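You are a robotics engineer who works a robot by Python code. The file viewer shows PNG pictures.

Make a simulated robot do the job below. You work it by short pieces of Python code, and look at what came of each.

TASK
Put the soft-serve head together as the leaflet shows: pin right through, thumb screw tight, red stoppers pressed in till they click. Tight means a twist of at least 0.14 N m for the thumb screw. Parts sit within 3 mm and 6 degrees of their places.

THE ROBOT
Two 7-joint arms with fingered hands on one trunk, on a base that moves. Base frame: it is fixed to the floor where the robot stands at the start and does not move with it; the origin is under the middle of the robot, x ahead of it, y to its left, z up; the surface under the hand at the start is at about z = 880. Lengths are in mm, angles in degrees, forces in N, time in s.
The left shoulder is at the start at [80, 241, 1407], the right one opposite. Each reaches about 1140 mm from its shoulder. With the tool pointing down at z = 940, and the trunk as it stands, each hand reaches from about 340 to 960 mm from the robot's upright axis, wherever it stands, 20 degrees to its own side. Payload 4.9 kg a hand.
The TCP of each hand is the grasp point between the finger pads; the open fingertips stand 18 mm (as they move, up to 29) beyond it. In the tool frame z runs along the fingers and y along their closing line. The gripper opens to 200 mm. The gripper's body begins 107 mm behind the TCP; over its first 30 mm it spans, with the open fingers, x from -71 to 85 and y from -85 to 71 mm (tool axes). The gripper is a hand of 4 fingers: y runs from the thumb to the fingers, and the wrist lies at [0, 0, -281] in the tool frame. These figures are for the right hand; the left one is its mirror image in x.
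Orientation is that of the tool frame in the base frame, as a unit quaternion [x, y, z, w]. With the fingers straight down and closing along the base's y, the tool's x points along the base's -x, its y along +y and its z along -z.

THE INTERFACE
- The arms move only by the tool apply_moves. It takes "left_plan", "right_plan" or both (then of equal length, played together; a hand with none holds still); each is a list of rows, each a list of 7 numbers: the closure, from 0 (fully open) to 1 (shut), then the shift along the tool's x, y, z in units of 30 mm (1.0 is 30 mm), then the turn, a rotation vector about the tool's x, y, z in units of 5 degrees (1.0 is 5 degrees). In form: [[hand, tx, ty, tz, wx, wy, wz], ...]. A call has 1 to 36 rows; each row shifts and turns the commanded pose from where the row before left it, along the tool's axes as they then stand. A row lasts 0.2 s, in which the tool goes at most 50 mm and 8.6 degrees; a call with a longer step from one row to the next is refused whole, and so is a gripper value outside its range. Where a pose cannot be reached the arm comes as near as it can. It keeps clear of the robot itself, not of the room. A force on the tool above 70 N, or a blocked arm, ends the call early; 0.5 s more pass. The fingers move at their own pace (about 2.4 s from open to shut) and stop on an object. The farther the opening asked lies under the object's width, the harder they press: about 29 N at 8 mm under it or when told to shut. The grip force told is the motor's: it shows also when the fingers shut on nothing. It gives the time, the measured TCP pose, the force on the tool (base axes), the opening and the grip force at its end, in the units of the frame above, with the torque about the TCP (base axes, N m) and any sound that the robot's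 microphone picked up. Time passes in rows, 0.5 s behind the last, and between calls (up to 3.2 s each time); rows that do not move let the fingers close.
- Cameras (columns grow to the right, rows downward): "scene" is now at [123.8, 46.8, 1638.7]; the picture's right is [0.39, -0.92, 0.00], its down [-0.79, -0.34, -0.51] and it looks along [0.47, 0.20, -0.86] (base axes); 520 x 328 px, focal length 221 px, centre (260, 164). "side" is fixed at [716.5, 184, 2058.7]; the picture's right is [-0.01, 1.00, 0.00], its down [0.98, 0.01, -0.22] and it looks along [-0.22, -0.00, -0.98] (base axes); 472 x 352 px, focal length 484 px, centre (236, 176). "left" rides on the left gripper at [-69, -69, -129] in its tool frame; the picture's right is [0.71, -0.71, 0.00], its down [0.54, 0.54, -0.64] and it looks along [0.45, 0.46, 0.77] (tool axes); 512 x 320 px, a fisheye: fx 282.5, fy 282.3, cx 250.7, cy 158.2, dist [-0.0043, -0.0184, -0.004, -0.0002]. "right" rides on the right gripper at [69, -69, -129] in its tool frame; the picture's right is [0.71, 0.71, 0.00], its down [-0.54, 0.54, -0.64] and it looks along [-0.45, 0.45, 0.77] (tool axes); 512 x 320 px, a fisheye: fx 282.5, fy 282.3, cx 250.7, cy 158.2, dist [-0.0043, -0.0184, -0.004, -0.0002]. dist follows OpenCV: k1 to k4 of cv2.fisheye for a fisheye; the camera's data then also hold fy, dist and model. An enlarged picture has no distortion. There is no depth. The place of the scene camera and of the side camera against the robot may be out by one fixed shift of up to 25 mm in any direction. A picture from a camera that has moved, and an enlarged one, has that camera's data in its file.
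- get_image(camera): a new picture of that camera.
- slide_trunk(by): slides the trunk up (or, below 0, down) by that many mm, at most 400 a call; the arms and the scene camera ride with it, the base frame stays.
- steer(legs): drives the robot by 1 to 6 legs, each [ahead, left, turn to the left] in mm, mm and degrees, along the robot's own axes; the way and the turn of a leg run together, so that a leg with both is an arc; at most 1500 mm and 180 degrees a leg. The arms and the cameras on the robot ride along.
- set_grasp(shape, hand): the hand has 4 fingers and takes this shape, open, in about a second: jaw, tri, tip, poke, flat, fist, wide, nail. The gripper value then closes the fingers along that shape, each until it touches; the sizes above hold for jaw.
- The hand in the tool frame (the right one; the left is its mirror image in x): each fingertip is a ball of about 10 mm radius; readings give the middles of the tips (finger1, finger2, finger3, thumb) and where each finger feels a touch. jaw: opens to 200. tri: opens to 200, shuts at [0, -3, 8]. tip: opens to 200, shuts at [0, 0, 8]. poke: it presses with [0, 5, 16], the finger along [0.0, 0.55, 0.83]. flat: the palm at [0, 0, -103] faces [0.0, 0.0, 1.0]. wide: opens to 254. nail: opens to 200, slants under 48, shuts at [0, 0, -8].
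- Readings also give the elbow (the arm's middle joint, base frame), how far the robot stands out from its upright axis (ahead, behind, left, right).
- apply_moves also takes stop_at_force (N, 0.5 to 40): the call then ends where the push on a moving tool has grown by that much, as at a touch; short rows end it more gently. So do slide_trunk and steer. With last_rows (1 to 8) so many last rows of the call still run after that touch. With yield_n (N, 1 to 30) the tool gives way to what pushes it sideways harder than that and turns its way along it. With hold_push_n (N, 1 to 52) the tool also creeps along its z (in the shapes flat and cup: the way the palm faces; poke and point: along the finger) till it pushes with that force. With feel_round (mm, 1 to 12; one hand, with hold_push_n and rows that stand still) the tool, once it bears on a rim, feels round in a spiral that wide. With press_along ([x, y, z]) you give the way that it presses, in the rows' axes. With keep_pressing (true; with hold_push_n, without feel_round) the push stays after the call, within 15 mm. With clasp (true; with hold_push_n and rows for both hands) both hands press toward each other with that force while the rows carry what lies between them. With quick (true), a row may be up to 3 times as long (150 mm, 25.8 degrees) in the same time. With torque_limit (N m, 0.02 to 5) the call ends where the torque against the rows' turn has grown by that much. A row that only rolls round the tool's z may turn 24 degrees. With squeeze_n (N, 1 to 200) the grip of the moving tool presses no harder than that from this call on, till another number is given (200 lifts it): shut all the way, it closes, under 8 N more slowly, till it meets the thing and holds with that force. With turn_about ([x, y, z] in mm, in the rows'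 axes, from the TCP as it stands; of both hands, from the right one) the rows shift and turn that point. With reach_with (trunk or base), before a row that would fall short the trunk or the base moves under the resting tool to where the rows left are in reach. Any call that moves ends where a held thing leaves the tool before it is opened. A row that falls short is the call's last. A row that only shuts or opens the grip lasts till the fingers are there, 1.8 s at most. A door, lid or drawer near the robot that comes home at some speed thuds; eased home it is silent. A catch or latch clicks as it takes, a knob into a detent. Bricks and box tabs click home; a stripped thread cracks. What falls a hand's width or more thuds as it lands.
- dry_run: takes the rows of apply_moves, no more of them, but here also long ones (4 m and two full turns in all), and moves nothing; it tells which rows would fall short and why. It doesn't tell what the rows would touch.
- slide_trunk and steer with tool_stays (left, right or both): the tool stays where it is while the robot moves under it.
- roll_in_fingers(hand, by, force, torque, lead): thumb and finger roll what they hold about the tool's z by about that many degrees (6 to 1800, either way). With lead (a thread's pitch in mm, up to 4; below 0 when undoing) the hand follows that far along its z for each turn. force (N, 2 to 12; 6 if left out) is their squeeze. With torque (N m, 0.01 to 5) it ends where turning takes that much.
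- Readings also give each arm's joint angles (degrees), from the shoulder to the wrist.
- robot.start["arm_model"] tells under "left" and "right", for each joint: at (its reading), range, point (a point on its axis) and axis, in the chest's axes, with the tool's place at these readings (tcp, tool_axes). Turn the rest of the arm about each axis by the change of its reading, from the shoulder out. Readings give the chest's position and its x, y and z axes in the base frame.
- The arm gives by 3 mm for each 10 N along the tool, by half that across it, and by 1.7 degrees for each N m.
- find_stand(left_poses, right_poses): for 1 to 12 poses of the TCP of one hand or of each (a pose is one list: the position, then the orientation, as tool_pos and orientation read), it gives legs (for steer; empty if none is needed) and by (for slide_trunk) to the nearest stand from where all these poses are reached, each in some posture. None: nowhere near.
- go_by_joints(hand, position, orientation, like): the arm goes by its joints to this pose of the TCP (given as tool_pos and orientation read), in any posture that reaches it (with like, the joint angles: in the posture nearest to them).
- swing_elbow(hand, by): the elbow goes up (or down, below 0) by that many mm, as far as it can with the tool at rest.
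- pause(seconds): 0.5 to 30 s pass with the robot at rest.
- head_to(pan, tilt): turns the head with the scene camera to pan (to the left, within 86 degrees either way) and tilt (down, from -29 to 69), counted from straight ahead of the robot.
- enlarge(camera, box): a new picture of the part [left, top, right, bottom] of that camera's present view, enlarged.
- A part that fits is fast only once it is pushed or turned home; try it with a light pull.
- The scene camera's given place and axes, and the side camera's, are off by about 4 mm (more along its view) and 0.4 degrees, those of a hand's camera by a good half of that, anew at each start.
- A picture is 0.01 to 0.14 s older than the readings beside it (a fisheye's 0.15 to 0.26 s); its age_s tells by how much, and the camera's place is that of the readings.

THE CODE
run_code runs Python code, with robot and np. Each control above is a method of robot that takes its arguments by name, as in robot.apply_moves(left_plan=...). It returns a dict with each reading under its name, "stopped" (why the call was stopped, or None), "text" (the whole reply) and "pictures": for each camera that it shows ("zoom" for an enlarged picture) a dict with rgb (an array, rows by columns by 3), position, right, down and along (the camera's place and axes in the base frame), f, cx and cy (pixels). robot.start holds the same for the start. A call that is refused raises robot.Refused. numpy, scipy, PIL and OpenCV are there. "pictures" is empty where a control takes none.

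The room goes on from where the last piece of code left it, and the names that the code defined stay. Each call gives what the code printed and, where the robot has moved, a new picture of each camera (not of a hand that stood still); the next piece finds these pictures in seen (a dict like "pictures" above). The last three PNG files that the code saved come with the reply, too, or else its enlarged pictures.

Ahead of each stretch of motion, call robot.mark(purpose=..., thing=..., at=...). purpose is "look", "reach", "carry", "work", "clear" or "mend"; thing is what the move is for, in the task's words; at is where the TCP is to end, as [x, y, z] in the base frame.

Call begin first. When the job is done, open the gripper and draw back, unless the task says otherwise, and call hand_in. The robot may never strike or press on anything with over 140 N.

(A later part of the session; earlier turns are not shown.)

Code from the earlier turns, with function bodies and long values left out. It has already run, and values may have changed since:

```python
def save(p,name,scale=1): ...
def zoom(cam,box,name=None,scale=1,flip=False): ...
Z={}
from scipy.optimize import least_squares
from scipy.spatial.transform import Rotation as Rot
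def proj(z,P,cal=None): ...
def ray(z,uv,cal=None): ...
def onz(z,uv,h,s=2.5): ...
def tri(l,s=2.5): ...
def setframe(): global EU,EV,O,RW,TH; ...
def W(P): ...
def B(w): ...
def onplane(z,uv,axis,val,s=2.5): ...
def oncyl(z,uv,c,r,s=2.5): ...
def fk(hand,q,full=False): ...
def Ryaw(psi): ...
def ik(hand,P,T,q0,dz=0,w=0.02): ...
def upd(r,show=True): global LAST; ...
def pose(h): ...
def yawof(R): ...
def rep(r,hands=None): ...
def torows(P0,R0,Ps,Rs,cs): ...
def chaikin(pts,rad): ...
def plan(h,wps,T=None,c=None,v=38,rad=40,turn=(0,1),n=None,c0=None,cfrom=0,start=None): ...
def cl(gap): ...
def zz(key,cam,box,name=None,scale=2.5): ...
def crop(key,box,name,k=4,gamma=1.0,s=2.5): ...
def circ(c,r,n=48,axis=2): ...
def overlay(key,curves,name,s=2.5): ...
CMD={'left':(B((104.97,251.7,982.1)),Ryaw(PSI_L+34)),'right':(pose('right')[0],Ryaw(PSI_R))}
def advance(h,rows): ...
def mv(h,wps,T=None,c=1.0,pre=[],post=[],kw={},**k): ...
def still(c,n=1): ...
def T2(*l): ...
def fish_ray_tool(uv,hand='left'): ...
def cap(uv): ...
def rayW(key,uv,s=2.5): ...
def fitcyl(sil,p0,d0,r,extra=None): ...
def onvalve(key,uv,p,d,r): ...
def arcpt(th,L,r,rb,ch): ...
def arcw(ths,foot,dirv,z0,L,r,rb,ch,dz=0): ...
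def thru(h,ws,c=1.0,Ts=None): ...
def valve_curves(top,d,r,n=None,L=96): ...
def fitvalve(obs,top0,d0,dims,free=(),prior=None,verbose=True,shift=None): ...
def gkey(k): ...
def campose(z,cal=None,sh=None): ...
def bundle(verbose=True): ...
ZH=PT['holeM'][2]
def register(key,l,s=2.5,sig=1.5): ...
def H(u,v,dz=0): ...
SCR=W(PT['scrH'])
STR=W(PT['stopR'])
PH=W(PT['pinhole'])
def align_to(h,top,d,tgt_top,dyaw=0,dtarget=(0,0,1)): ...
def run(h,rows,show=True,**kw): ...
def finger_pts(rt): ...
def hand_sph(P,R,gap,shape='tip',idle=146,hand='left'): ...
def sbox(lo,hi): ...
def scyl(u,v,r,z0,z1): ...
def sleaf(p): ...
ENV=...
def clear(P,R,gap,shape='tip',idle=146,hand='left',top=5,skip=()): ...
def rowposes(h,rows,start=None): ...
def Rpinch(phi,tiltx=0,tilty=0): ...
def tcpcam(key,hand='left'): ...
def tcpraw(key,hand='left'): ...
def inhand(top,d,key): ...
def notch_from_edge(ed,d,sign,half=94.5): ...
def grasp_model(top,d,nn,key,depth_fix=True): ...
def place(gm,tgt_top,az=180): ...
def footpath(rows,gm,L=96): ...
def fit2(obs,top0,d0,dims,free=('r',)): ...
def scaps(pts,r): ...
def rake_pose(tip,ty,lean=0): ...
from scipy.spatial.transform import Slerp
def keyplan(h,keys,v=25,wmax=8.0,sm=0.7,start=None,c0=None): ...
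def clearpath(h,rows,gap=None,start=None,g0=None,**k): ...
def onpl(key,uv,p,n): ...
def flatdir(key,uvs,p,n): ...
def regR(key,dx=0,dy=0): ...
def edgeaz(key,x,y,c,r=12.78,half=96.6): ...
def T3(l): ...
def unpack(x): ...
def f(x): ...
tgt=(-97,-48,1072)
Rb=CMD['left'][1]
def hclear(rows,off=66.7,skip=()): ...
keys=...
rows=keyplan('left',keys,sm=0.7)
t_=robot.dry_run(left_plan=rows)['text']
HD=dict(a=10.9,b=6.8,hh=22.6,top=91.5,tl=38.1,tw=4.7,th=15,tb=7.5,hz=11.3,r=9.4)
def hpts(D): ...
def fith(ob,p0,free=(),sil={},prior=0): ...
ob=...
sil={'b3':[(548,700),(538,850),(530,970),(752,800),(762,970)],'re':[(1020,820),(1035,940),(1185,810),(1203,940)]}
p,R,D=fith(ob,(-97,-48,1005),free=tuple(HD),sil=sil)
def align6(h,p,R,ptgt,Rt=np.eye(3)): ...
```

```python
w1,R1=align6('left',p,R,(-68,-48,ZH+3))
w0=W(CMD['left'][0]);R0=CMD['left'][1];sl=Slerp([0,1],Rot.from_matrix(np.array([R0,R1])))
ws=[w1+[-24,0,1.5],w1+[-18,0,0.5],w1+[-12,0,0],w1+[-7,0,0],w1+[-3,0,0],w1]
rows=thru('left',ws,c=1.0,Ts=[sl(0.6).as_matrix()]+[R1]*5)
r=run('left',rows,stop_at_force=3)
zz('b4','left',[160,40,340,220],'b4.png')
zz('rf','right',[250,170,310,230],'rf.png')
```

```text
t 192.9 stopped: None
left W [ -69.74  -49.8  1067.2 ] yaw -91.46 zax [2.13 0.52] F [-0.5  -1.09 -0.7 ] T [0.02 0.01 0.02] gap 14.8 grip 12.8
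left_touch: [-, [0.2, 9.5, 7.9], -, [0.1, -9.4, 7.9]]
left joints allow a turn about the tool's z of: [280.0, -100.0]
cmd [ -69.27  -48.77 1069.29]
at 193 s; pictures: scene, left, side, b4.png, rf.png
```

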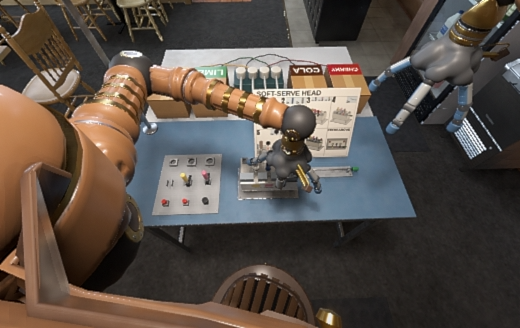

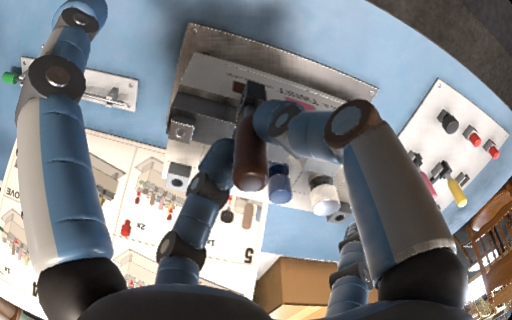

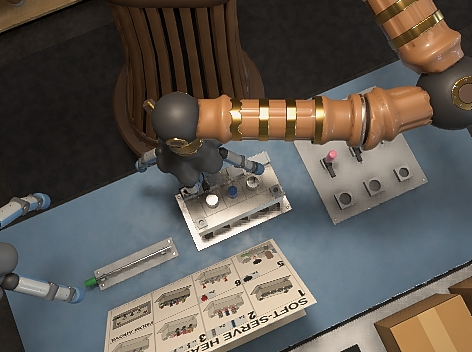

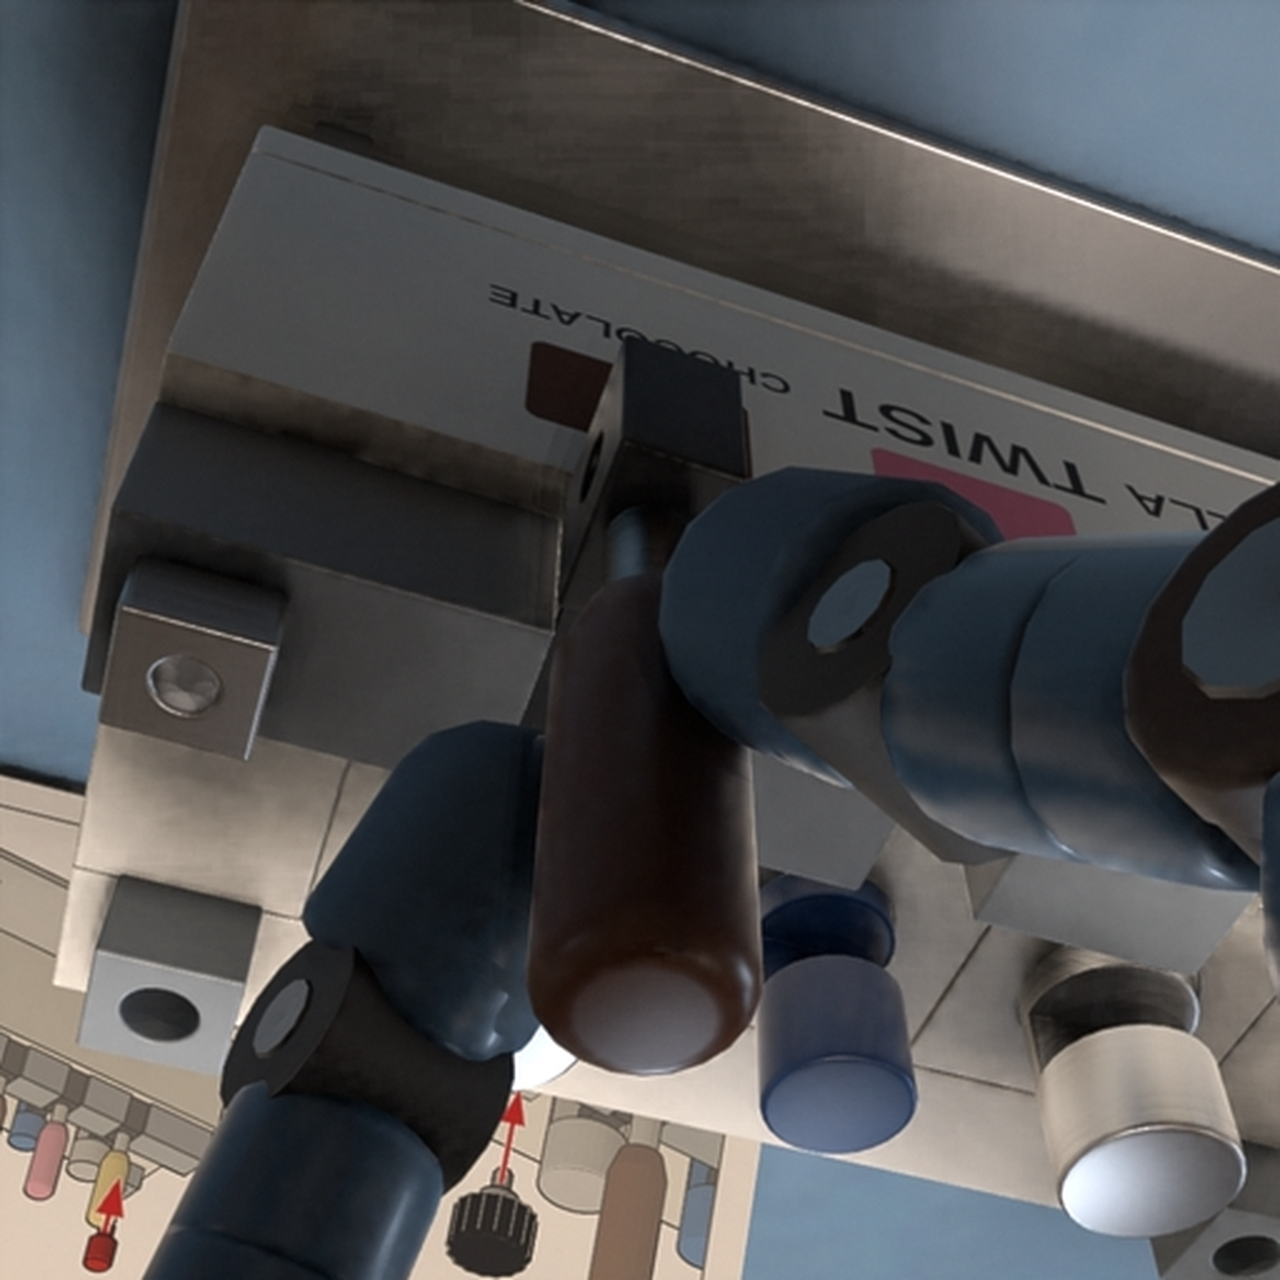

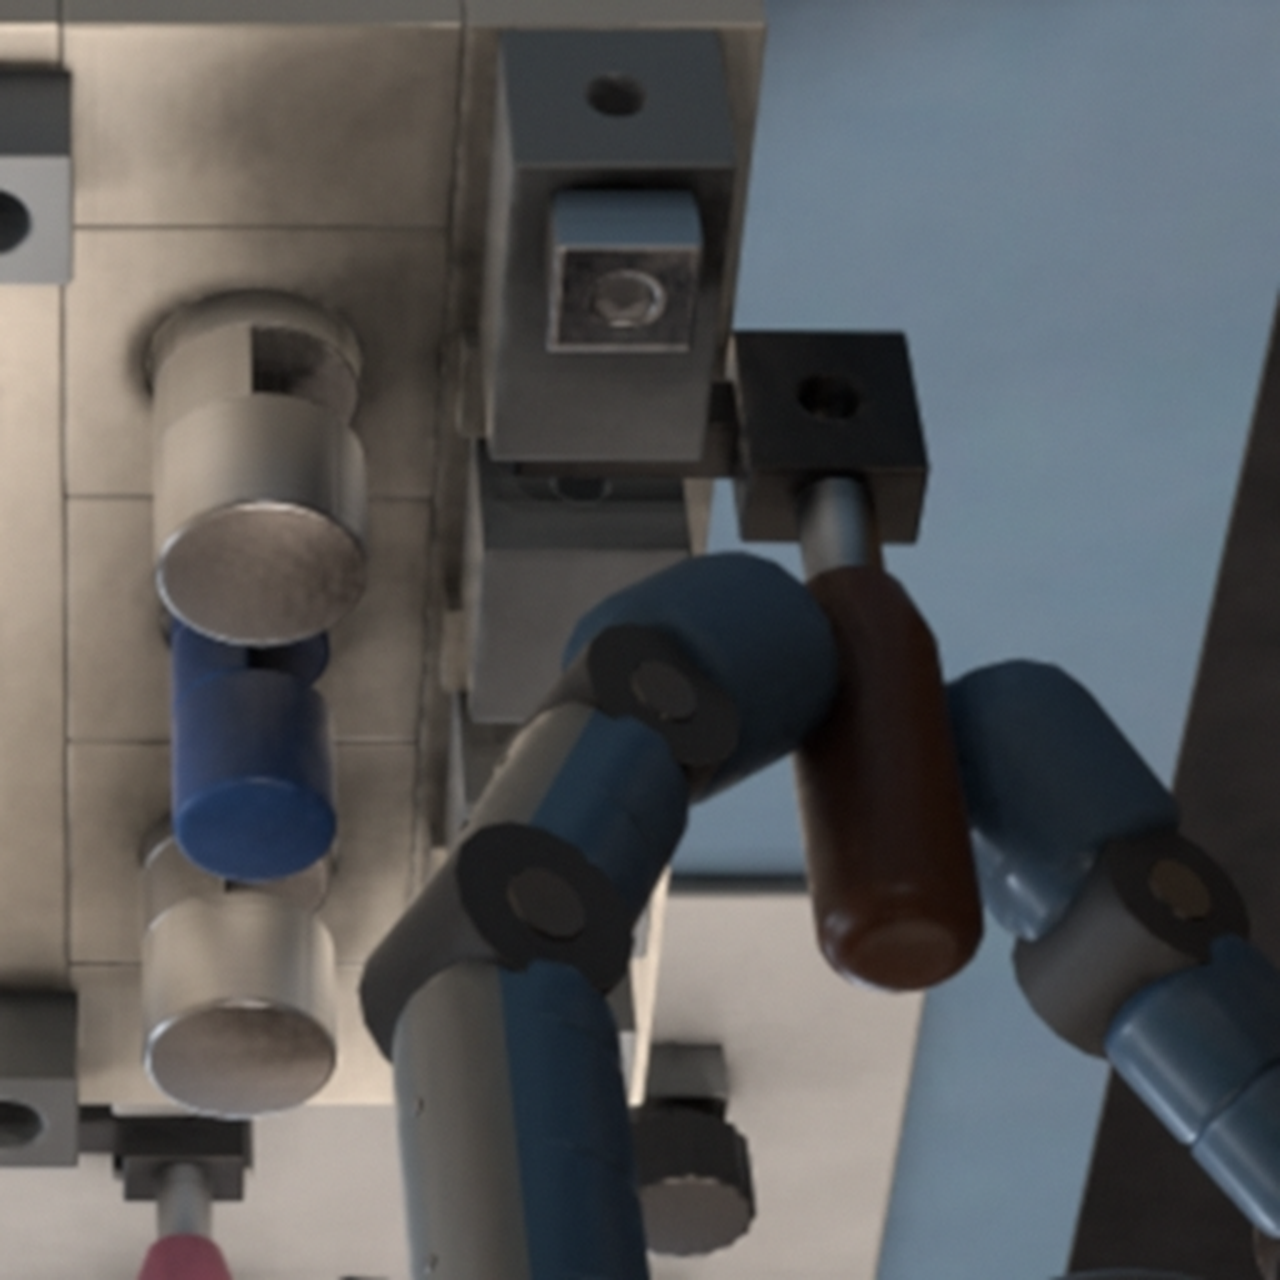

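```python
RE=[(SCR,(625,297)),(PH,(614,94)),(H(-59,-105),(766,20)),((-53.5,-40,1025.3),(690,548)),((-28.3,-40,1025.3),(482,546)),((-53.5,-105,1025.3),(735,160)),((-28.3,-105,1025.3),(511,159)),((-53.5,-56,1025.3),(701,457)),((-28.3,-56,1025.3),(489,456))]
register('rf',[(SCR,(627,299)),(PH,(615,96)),(H(-59,-105),(766,23)),((-53.5,-40,1025.3),(690,550)),((-28.3,-40,1025.3),(483,548)),((-53.5,-105,1025.3),(736,166)),((-28.3,-105,1025.3),(513,165)),((-53.5,-56,1025.3),(702,460)),((-28.3,-56,1025.3),(490,459))])
register('b4',[(SCR,(183,686)),(STR,(159,1015)),((-28.3,8,1025.3),(975,917)),((-28.3,40,1025.3),(1196,975)),((-28.3,-8,1025.3),(859,888)),((-53.5,-105,1025.3),(112,512)),(H(-53.5,-56),(560,517)),((-53.5,-56,1025.3),(553,631)),(H(-53.5,-105),(160,403)),(H(-59,-105),(168,353))])
ob={'rf':{'fbR':(904,333),'rbR':(735,331),'ftR':(929,467),'rtR':(750,466),'ftL':(918,542),'rtL':(741,540),'holeR':(828,397),'top':(907,949)},
    'b4':{'fbR':(627,337),'fbL':(739,372),'ftR':(622,444),'ftL':(745,479),'rtR':(563,606),'top':(645,1013)}}
sil={'b4':[(548,700),(538,850),(530,970),(752,800),(762,970)],'rf':[(799,780),(815,900),(962,770),(980,900)]}
p,R,D=fith(ob,(-68,-48,1005),sil=sil)
print(tcpcam('b4'),W(CMD['left'][0]))
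```

```text
rf shift [-0.38  1.05 -1.12] maxres 0.49
b4 shift [ 0.31 -0.99 -1.69] maxres 0.67
rms 0.32 base [ -69.68  -50.31 1004.57] rot [ 0.34 -0.42 -1.16] {} hole [ -69.76  -50.38 1015.57] tip [ -32.21  -51.13 1014.74]
[ -71.22  -51.19 1067.06] [ -69.27  -48.77 1069.29]
at 193 s; pictures: none, as the robot has not moved
```

```python
Rm=Rot.from_rotvec(np.radians([0.2,-0.2,-0.8])).as_matrix()
w1,R1=align6('left',np.array([-69.7,-50.1,1004.6]),Rm,(-68.5,-48,ZH+2.4))
print(w1)
ws=[w1]+[w1+[x,0,0] for x in (1.5,4,7,11,15,19,22,25,27,28.5)]
rows=thru('left',ws,c=1.0,Ts=[R1]*len(ws))
r=run('left',rows,stop_at_force=2.5)
zz('b5','left',[160,40,340,220],'b5.png')
zz('rg','right',[250,170,310,230],'rg.png')
```

```text
[ -67.86  -46.44 1068.78]
t 195.4 stopped: None
left W [ -40.48  -46.11 1066.8 ] yaw -90.81 zax [2.05 0.39] F [-0.44 -0.24 -0.6 ] T [ 0.    0.01 -0.01] gap 14.8 grip 12.8
left_touch: [-, [0.6, 9.5, 8.0], -, [-0.4, -8.9, 7.9]]
left joints allow a turn about the tool's z of: [270.0, -100.0]
cmd [ -39.36  -46.44 1068.78]
at 195 s; pictures: scene, left, side, b5.png, rg.png
```

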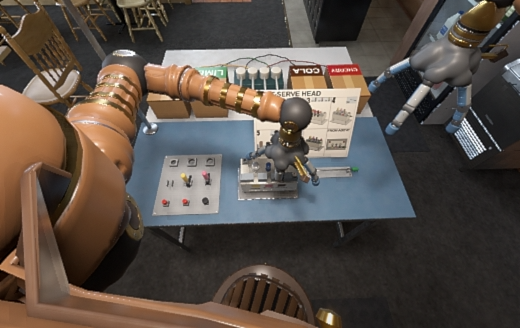

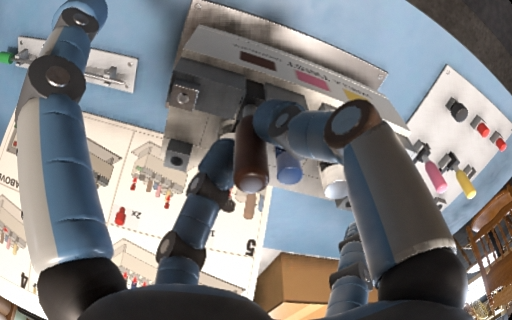

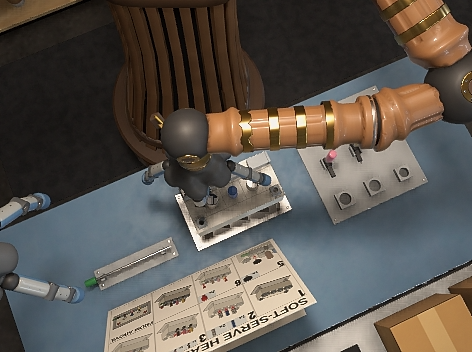

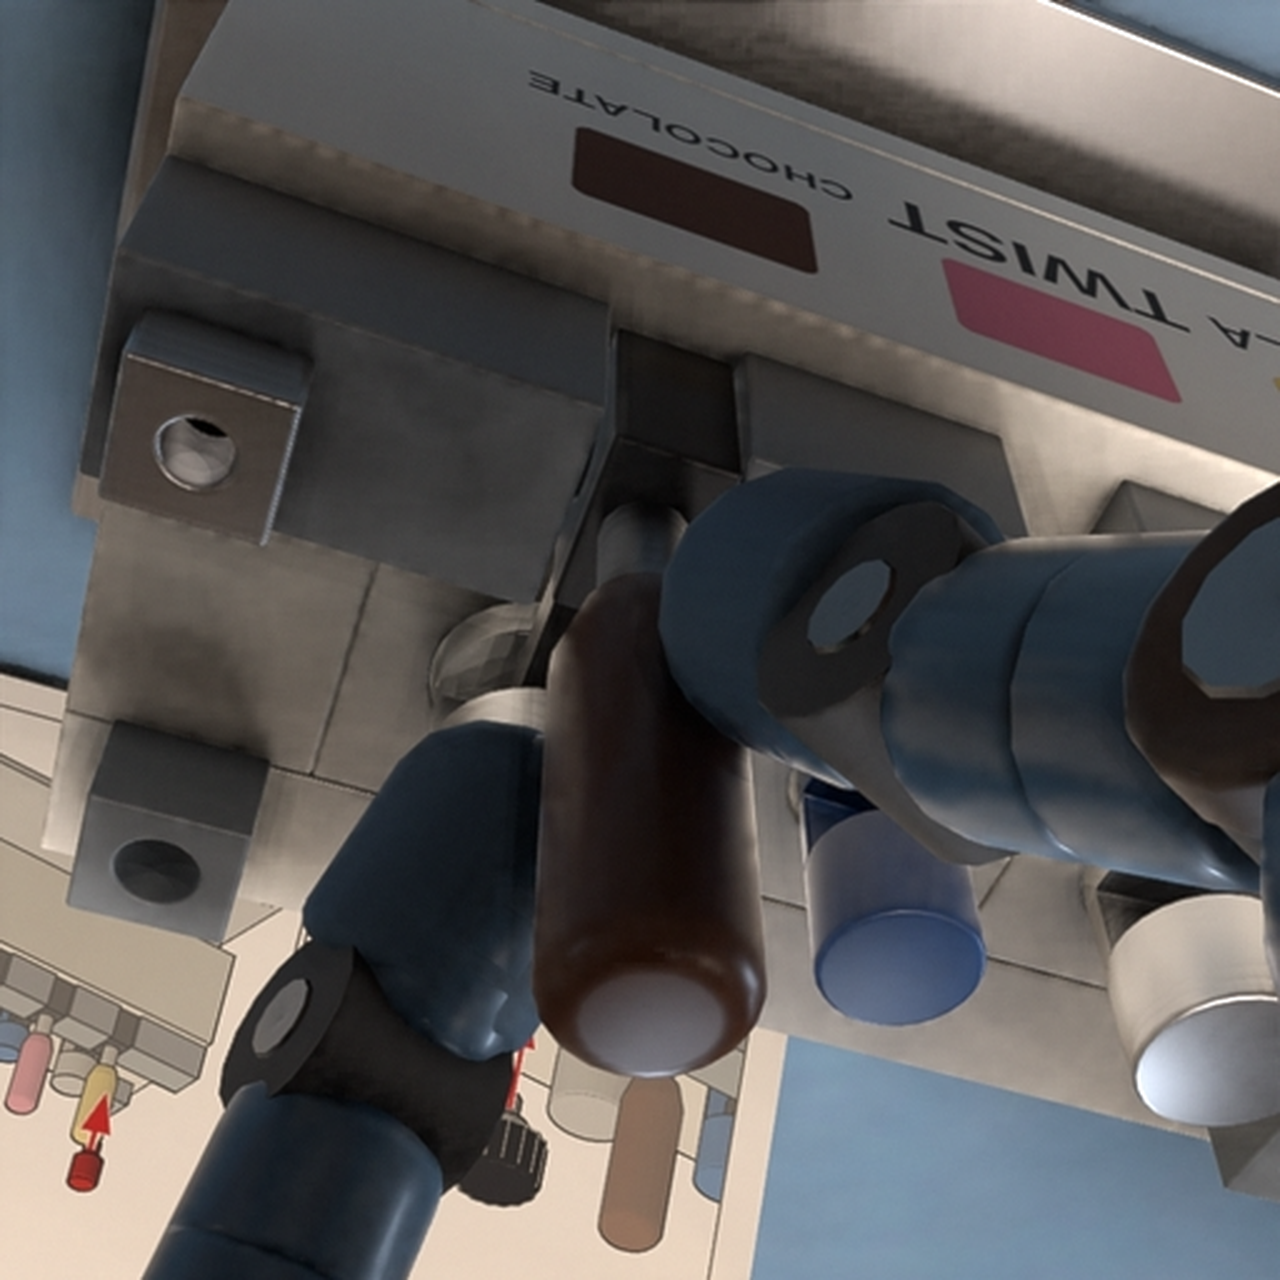

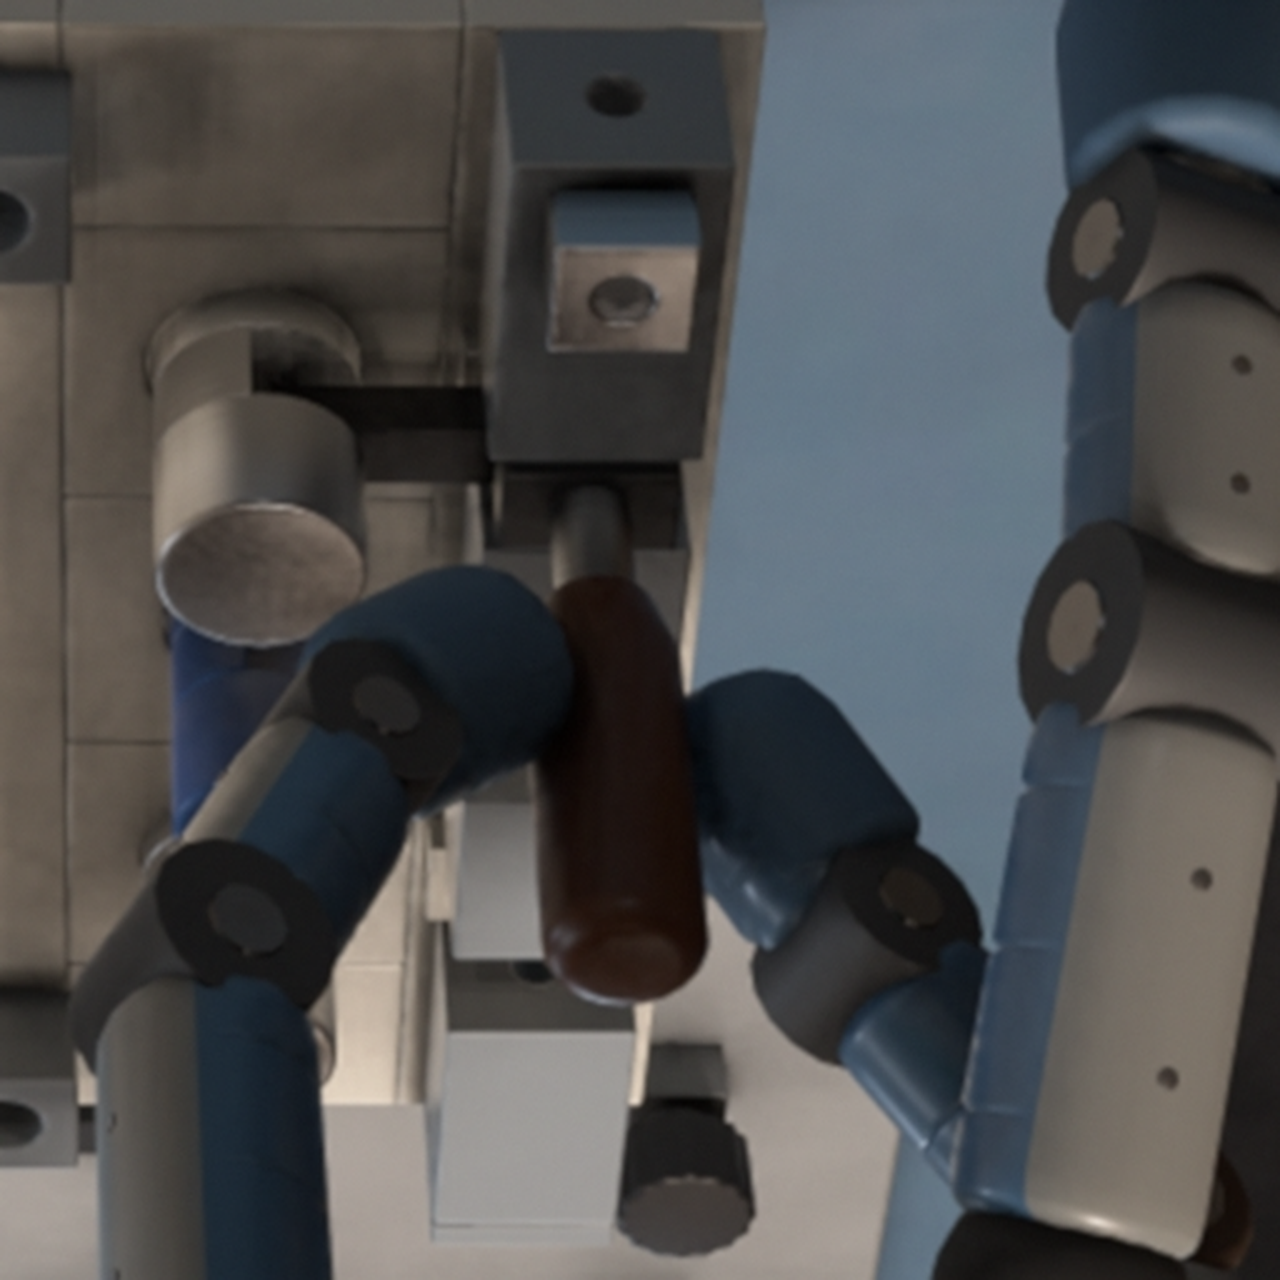

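```python
w=W(CMD['left'][0])
rows=thru('left',[w+[0.2*min(i,2),-0.4*min(i,2),-0.9*i] for i in range(1,6)],c=1.0)
r=run('left',rows,stop_at_force=2.2)
zz('rh','right',[250,170,310,230],'rh.png')
zz('b6','left',[210,60,290,140],'b6.png')
```

```text
t 196.7 stopped: stopped in row 4 (left hand): the force on the tool changed by as much as was asked; the commanded pose now lies on the row's line, as far along as the tool got
left W [ -40.41  -46.69 1066.6 ] yaw -90.81 zax [2.05 0.39] F [-0.54  0.03 -0.2 ] T [0.04 0.   0.  ] gap 15.2 grip 12.5
left_touch: [-, [-0.6, 10.4, 8.2], -, [-0.4, -8.8, 8.5]]
left joints allow a turn about the tool's z of: [270.0, -100.0]
stopped in row 4 (left hand): the force on the tool changed by as much as was asked; the commanded pose now lies on the row's line, as far along as the tool got
cmd [ -38.96  -47.24 1066.6 ]
at 197 s; pictures: scene, side, rh.png, b6.png
```

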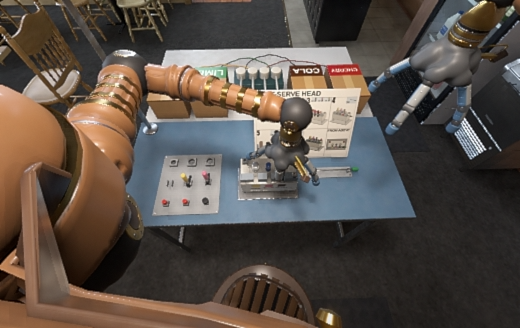

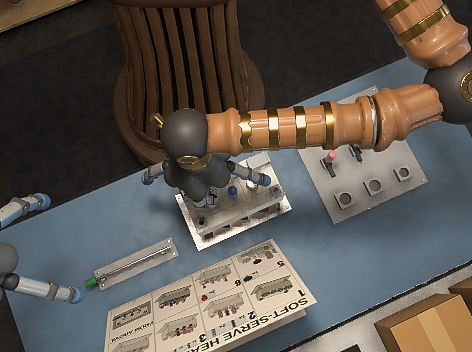

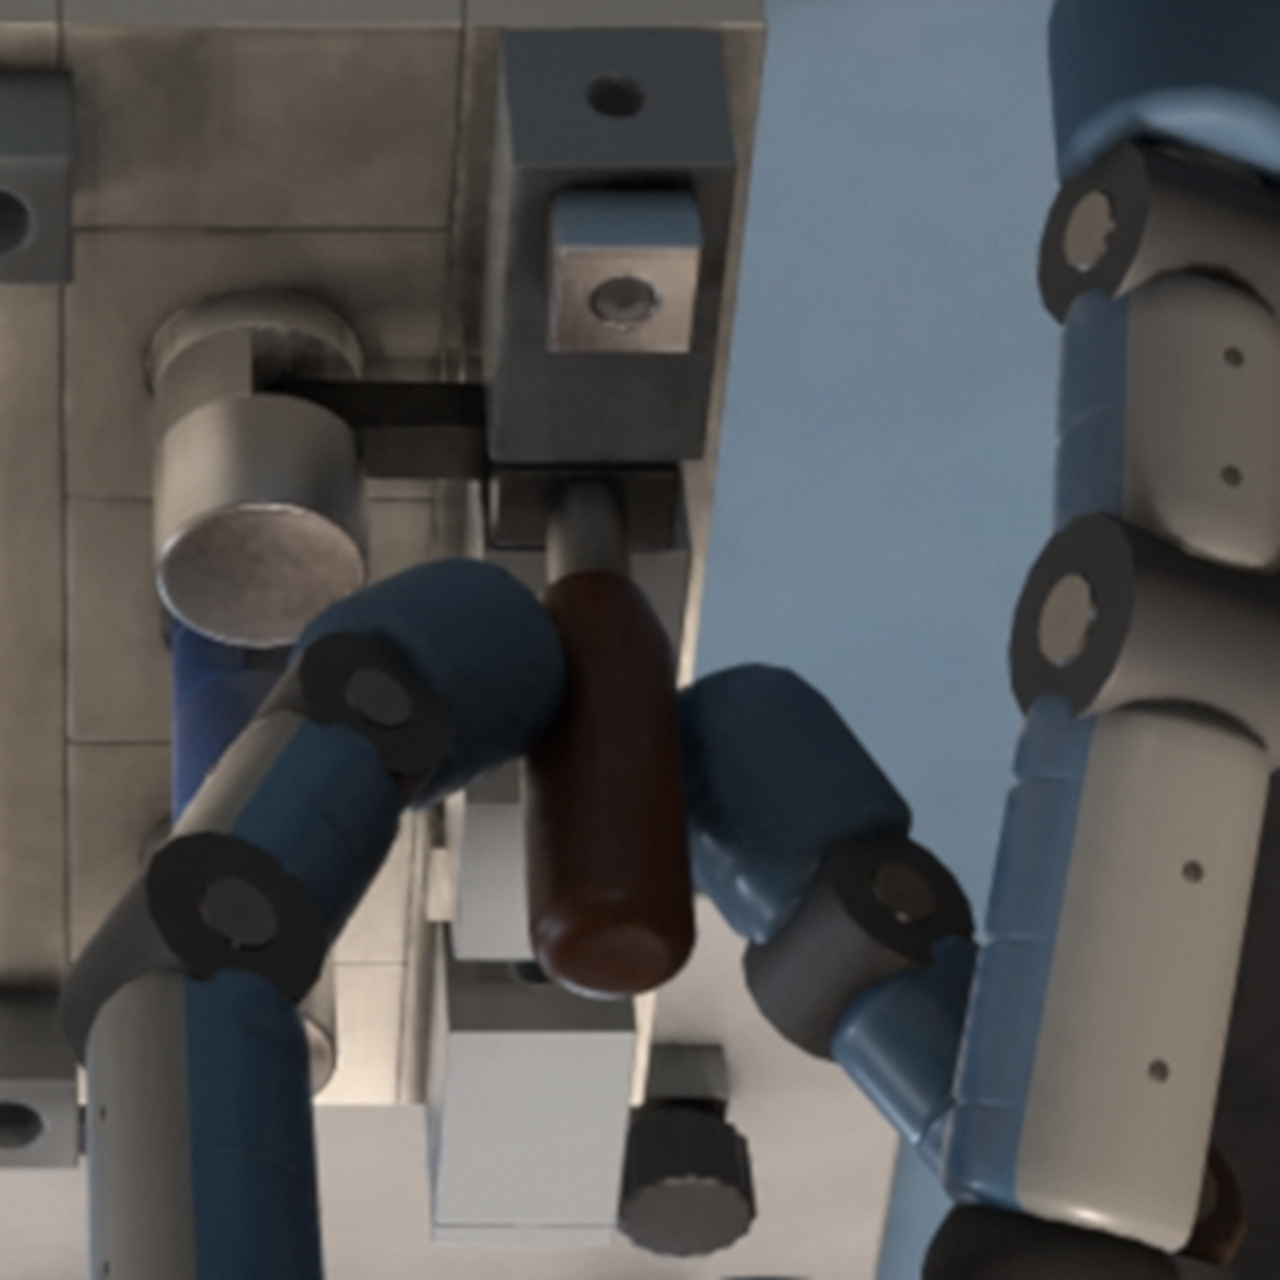

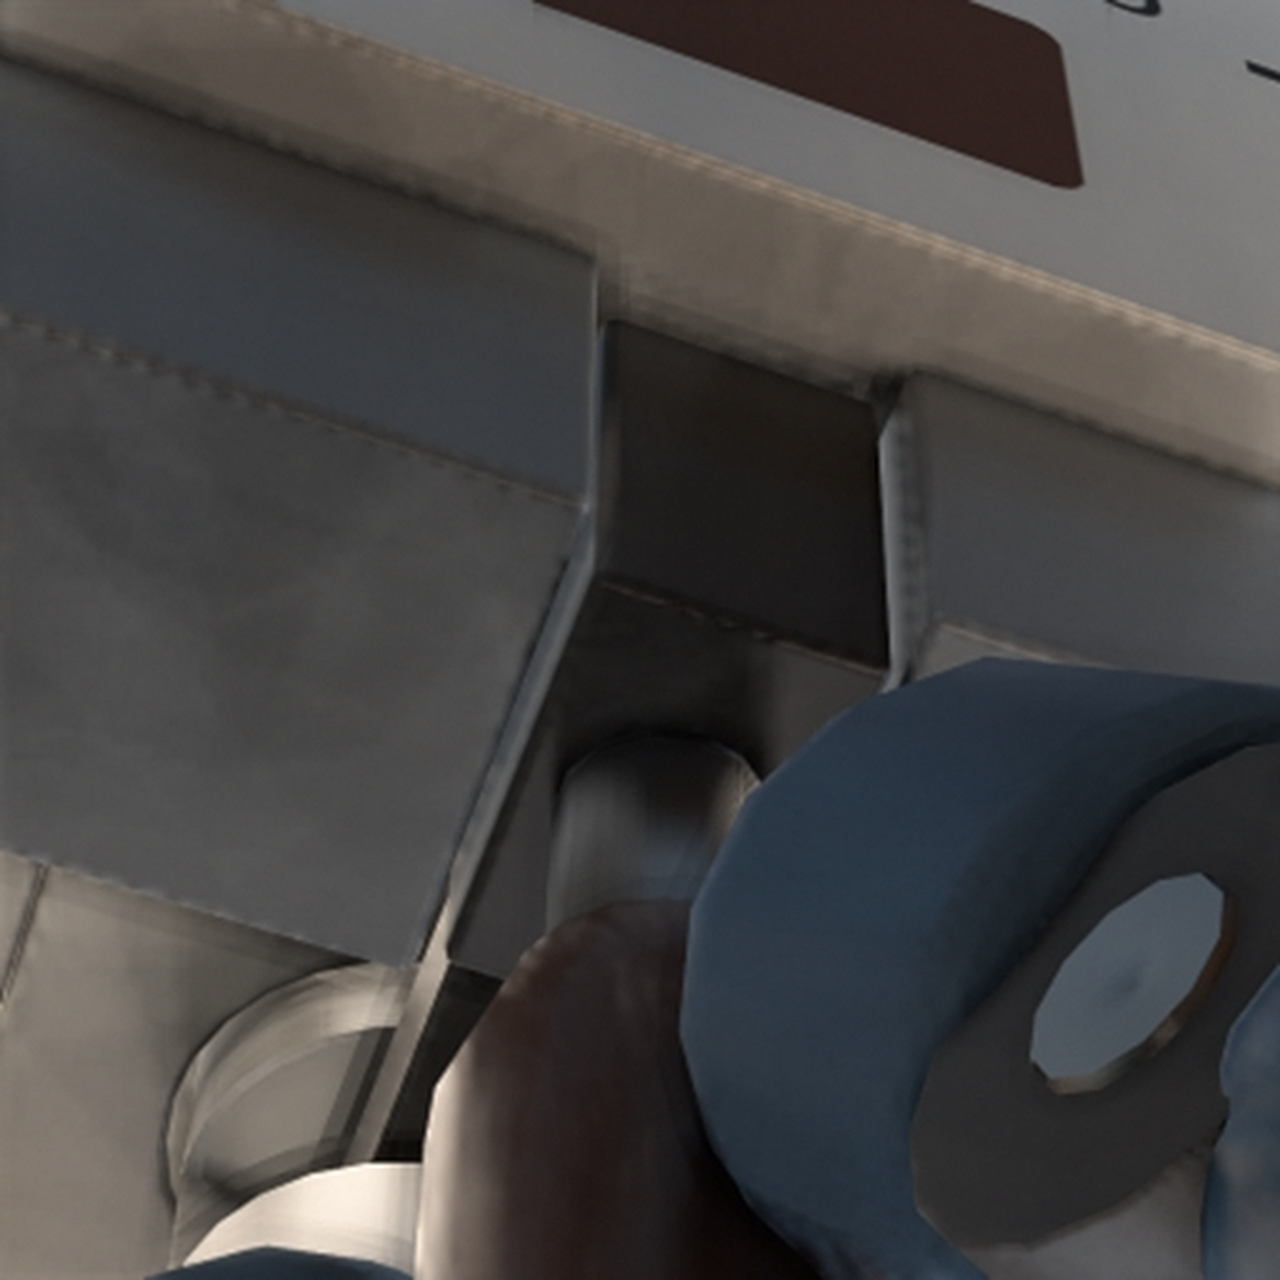

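```python
ENV['hBrown']=scyl(-40.5,-48,9.5,1025,1094)
for ph in (-25,-32,-40):
    print(ph,clear(B((5.6,251.2,954)),Rpinch(ph),40,skip=('pink',))[:3],clear(B((-41,0,1067)),Rpinch(ph),34)[:3],clear(B((-41,0,1067)),Rpinch(ph),14,idle=116)[:3],clear(B((-97,0,1069)),Rpinch(ph),14,idle=116)[:2])
```

```text
-25 [(2.6, 'head', 3), (15.9, 'lugs', 3), (30.0, 'pinkT', 0)] [(13.0, 'blue', 0), (23.2, 'hBrown', 0), (23.9, 'vR', 0)] [(16.3, 'blue', 0), (22.0, 'hBrown', 0), (22.8, 'lugs', 0)] [(11.4, 'hBrown', 0), (26.7, 'lugs', 2)]
-32 [(14.5, 'head', 3), (23.8, 'lugs', 3), (30.1, 'pinkT', 0)] [(14.3, 'blue', 0), (19.7, 'hBrown', 0), (22.5, 'vR', 0)] [(17.2, 'blue', 0), (18.5, 'hBrown', 0), (22.7, 'lugs', 0)] [(8.8, 'hBrown', 0), (26.7, 'lugs', 2)]
-40 [(30.4, 'pinkT', 0), (33.9, 'head', 3), (34.0, 'yellow', 1)] [(15.0, 'hBrown', 0), (16.3, 'blue', 0), (21.4, 'vR', 0)] [(14.0, 'hBrown', 0), (18.4, 'blue', 0), (22.7, 'lugs', 0)] [(7.7, 'hBrown', 0), (27.1, 'lugs', 2)]
at 197 s; pictures: none, as the robot has not moved
```

```python
w=W(CMD['left'][0]);R0=CMD['left'][1]
robot.mark(purpose='clear',thing='brown handle',at=[float(x) for x in B(w+[0,0,60])])
r=run('left',still(cl(36),2),show=False)
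PHI=-32;Rp=Rpinch(PHI)
tgt=(5.6,251.2,954)
robot.mark(purpose='reach',thing='pink handle',at=[float(x) for x in B(tgt)])
keys=[(w+[-1,0,62],R0,cl(36),22),((-10,120,1115),Rp,cl(40),42),((5.6,251.2,1040),Rp,cl(40),42),(tgt,Rp,cl(40),20)]
rows=keyplan('left',keys,sm=0.6)
print(len(rows),clearpath('left',rows))
t_=robot.dry_run(left_plan=rows)['text'];print(t_[:100])
if 'every row' in t_ and clearpath('left',rows)[0][0]>3:
    r=run('left',rows)
    zz('p1','left',[170,40,330,200],'p1.png')
    zz('ri','right',[250,170,310,230],'ri.png')
```

```text
17 [(6.3, 'hBrown', 1, 0), (9.3, 'pink', 1, 14), (14.5, 'head', 3, 14), (14.5, 'lugs', 3, 12), (16.4, 'vR', 0, 0), (30.1, 'pinkT', 0, 16)]
every row is in reach
left fingertips at the last pose, as now bent (base frame): [[401.0, 273.0, 96
t 201.9 stopped: None
left W [  4.81 251.73 954.2 ] yaw -97.62 zax [0.15 0.29] F [-0.1   0.26 -0.2 ] T [-0.01 -0.05  0.  ] gap 40.9 grip 0.1
left joints allow a turn about the tool's z of: [230.0, -150.0]
cmd [  5.6 251.2 954. ]
at 202 s; pictures: scene, left, side, p1.png, ri.png
```

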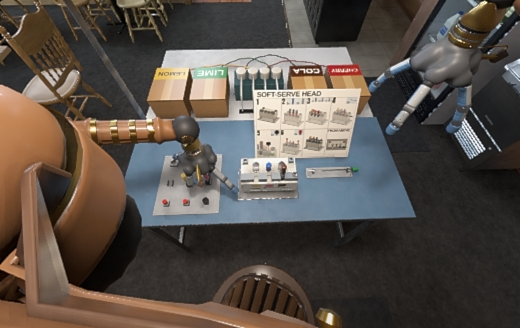

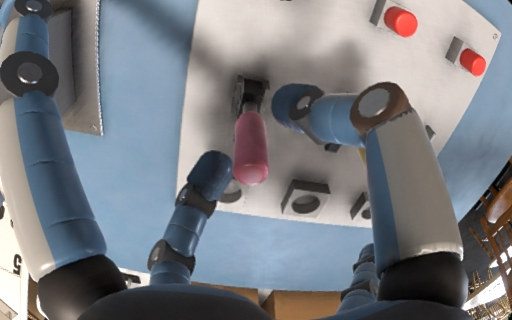

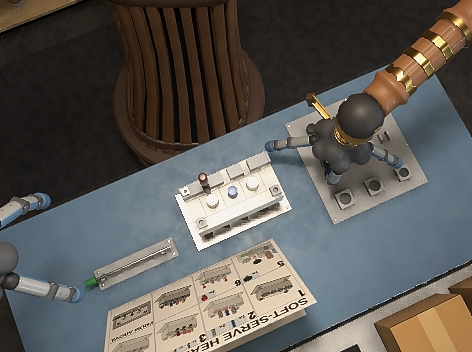

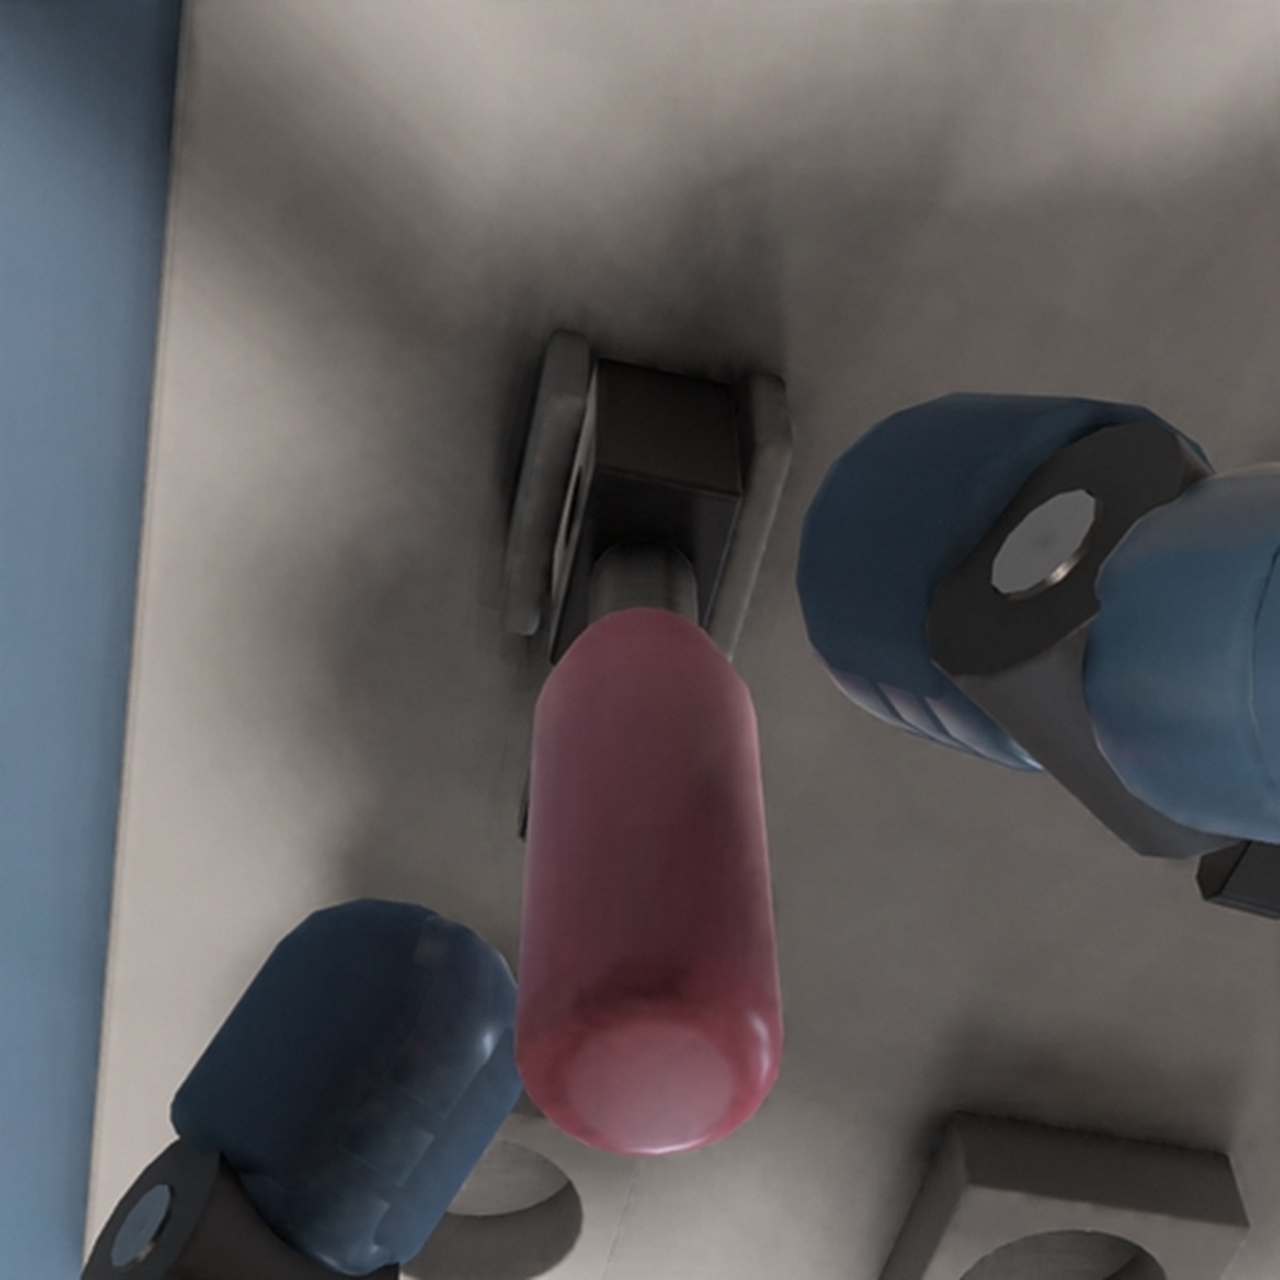

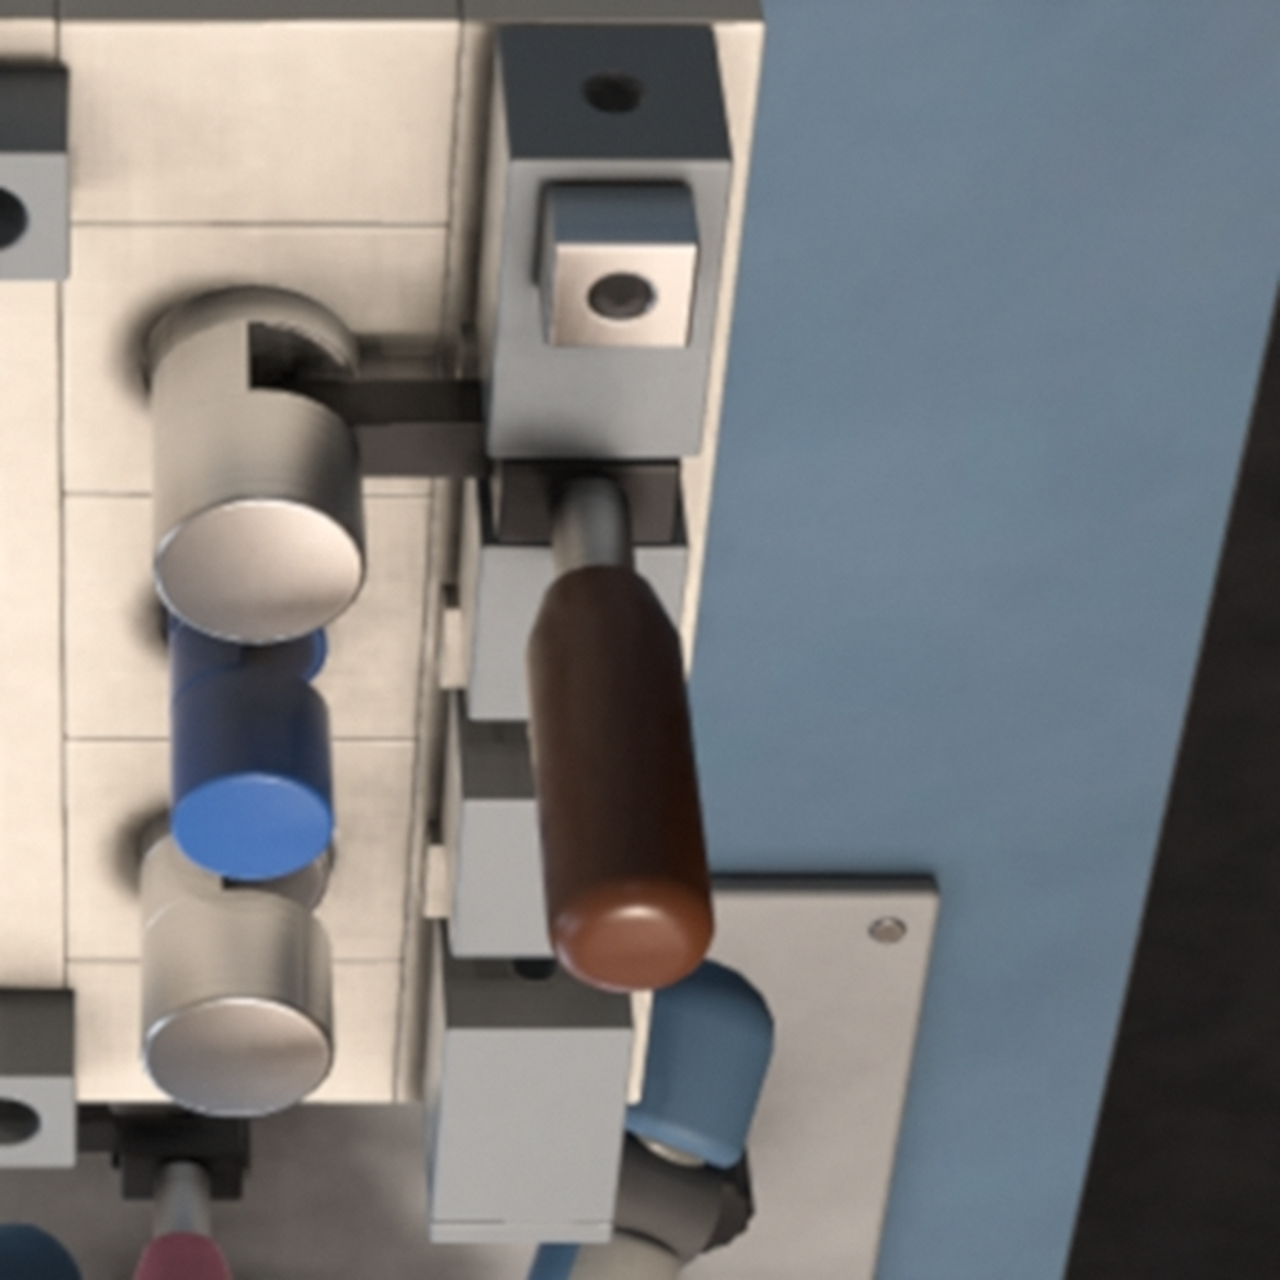

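```python
ob={'p1':{'fbR':(599,360),'fbL':(733,387),'ftR':(596,467),'ftL':(740,495),'rtR':(551,662),'tgR':(521,837),'top':(648,1083)}}
sil={'p1':[(533,730),(525,880),(517,1030),(757,730),(769,880),(780,1030)]}
p,R,D=fith(ob,(5,251,887),sil=sil,prior=4)
tc=tcpcam('p1');print(tc,'axis at pinch - tcp',p+R[:,2]*(tc[2]-8-p[2])-tc)
ob={'b2':{'fbR':(626,376),'fbL':(751,415),'ftR':(620,488),'ftL':(757,529),'rtR':(548,679),'top':(650,1138)}}
sil={'b2':[(538,770),(530,930),(522,1080),(770,860),(783,1070)]}
p_,R_,D=fith(ob,(5,411,887),sil=sil,prior=1)
tc=tcpcam('b2');print(tc,'axis at pinch - tcp',p_+R_[:,2]*(tc[2]-8-p_[2])-tc)
```

```text
rms 0.16 base [  3.75 250.76 891.83] rot [ 0.06 -0.28  0.06] {} hole [  3.69 250.75 902.83] tip [ 41.25 250.79 901.91]
[  5.29 250.51 955.31] axis at pinch - tcp [-1.82  0.19 -8.  ]
rms 0.14 base [  6.94 408.6  893.9 ] rot [-0.17  1.06  0.45] {} hole [  7.14 408.64 904.9 ] tip [ 44.66 408.92 903.1 ]
[ 10.94 397.03 955.32] axis at pinch - tcp [-3.02 11.73 -8.01]
at 202 s; pictures: none, as the robot has not moved
```

```python
for k in ['pink','pinkT']: ENV.pop(k,None)
r=run('left',still(1.0,3),squeeze_n=6,show=False)
r=run('left',still(1.0,1),squeeze_n=13)
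zz('p2','left',[170,40,330,200],'p2.png')
tgt=(-97,0.3,1071)
keys=[((5.6,251.2,985),Rp,1.0,14),((-5,248,1066),Rp,1.0,34),((-70,180,1072),Rp,1.0,38),((-110,118,1071),Rp,1.0,38),((-110,4,1071),Rp,1.0,36),(tgt,Rp,1.0,12)]
rows=keyplan('left',keys,sm=0.7)
print(len(rows),clearpath('left',rows,gap=14,idle=116))
print(hclear(rows))
t_=robot.dry_run(left_plan=rows)['text'];print(t_[:200])
```

```text
t 204.5 stopped: None
left W [  4.86 251.6  954.3 ] yaw -97.62 zax [0.15 0.29] F [-0.19  0.31 -0.1 ] T [ 0.04  0.01 -0.02] gap 14.9 grip 12.7
left_mean force: [0.01, 0.13, -0.13]
left_touch: [-, [-0.3, 9.9, 8.1], -, [-0.8, -8.3, 7.4]]
right_mean force: [0.23, 0.03, 0.28]
left joints allow a turn about the tool's z of: [230.0, -150.0]
cmd [  5.6 251.2 954. ]
16 [(10.2, 'hBrown', 0, 15), (28.7, 'lugs', 2, 13), (35.7, 'head', 3, 3), (41.5, 'skM', 2, 0), (41.6, 'yellow', 1, 0), (44.9, 'yellowT2', 2, 0)]
[(2.5, 'plate', 0), (3.0, 'lugs', 15), (6.8, 'table', 0), (9.6, 'head', 15), (39.3, 'hBrown', 15), (40.4, 'skR', 0)]
every row is in reach
left fingertips at the last pose, as now bent (base frame): [[415.0, 29.0, 1065.0], [447.0, 143.0, 1063.0], [446.0, 262.0, 1065.0], [416.0, 148.0, 1063.0]]
at 205 s; pictures: scene, left, side, p2.png
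```

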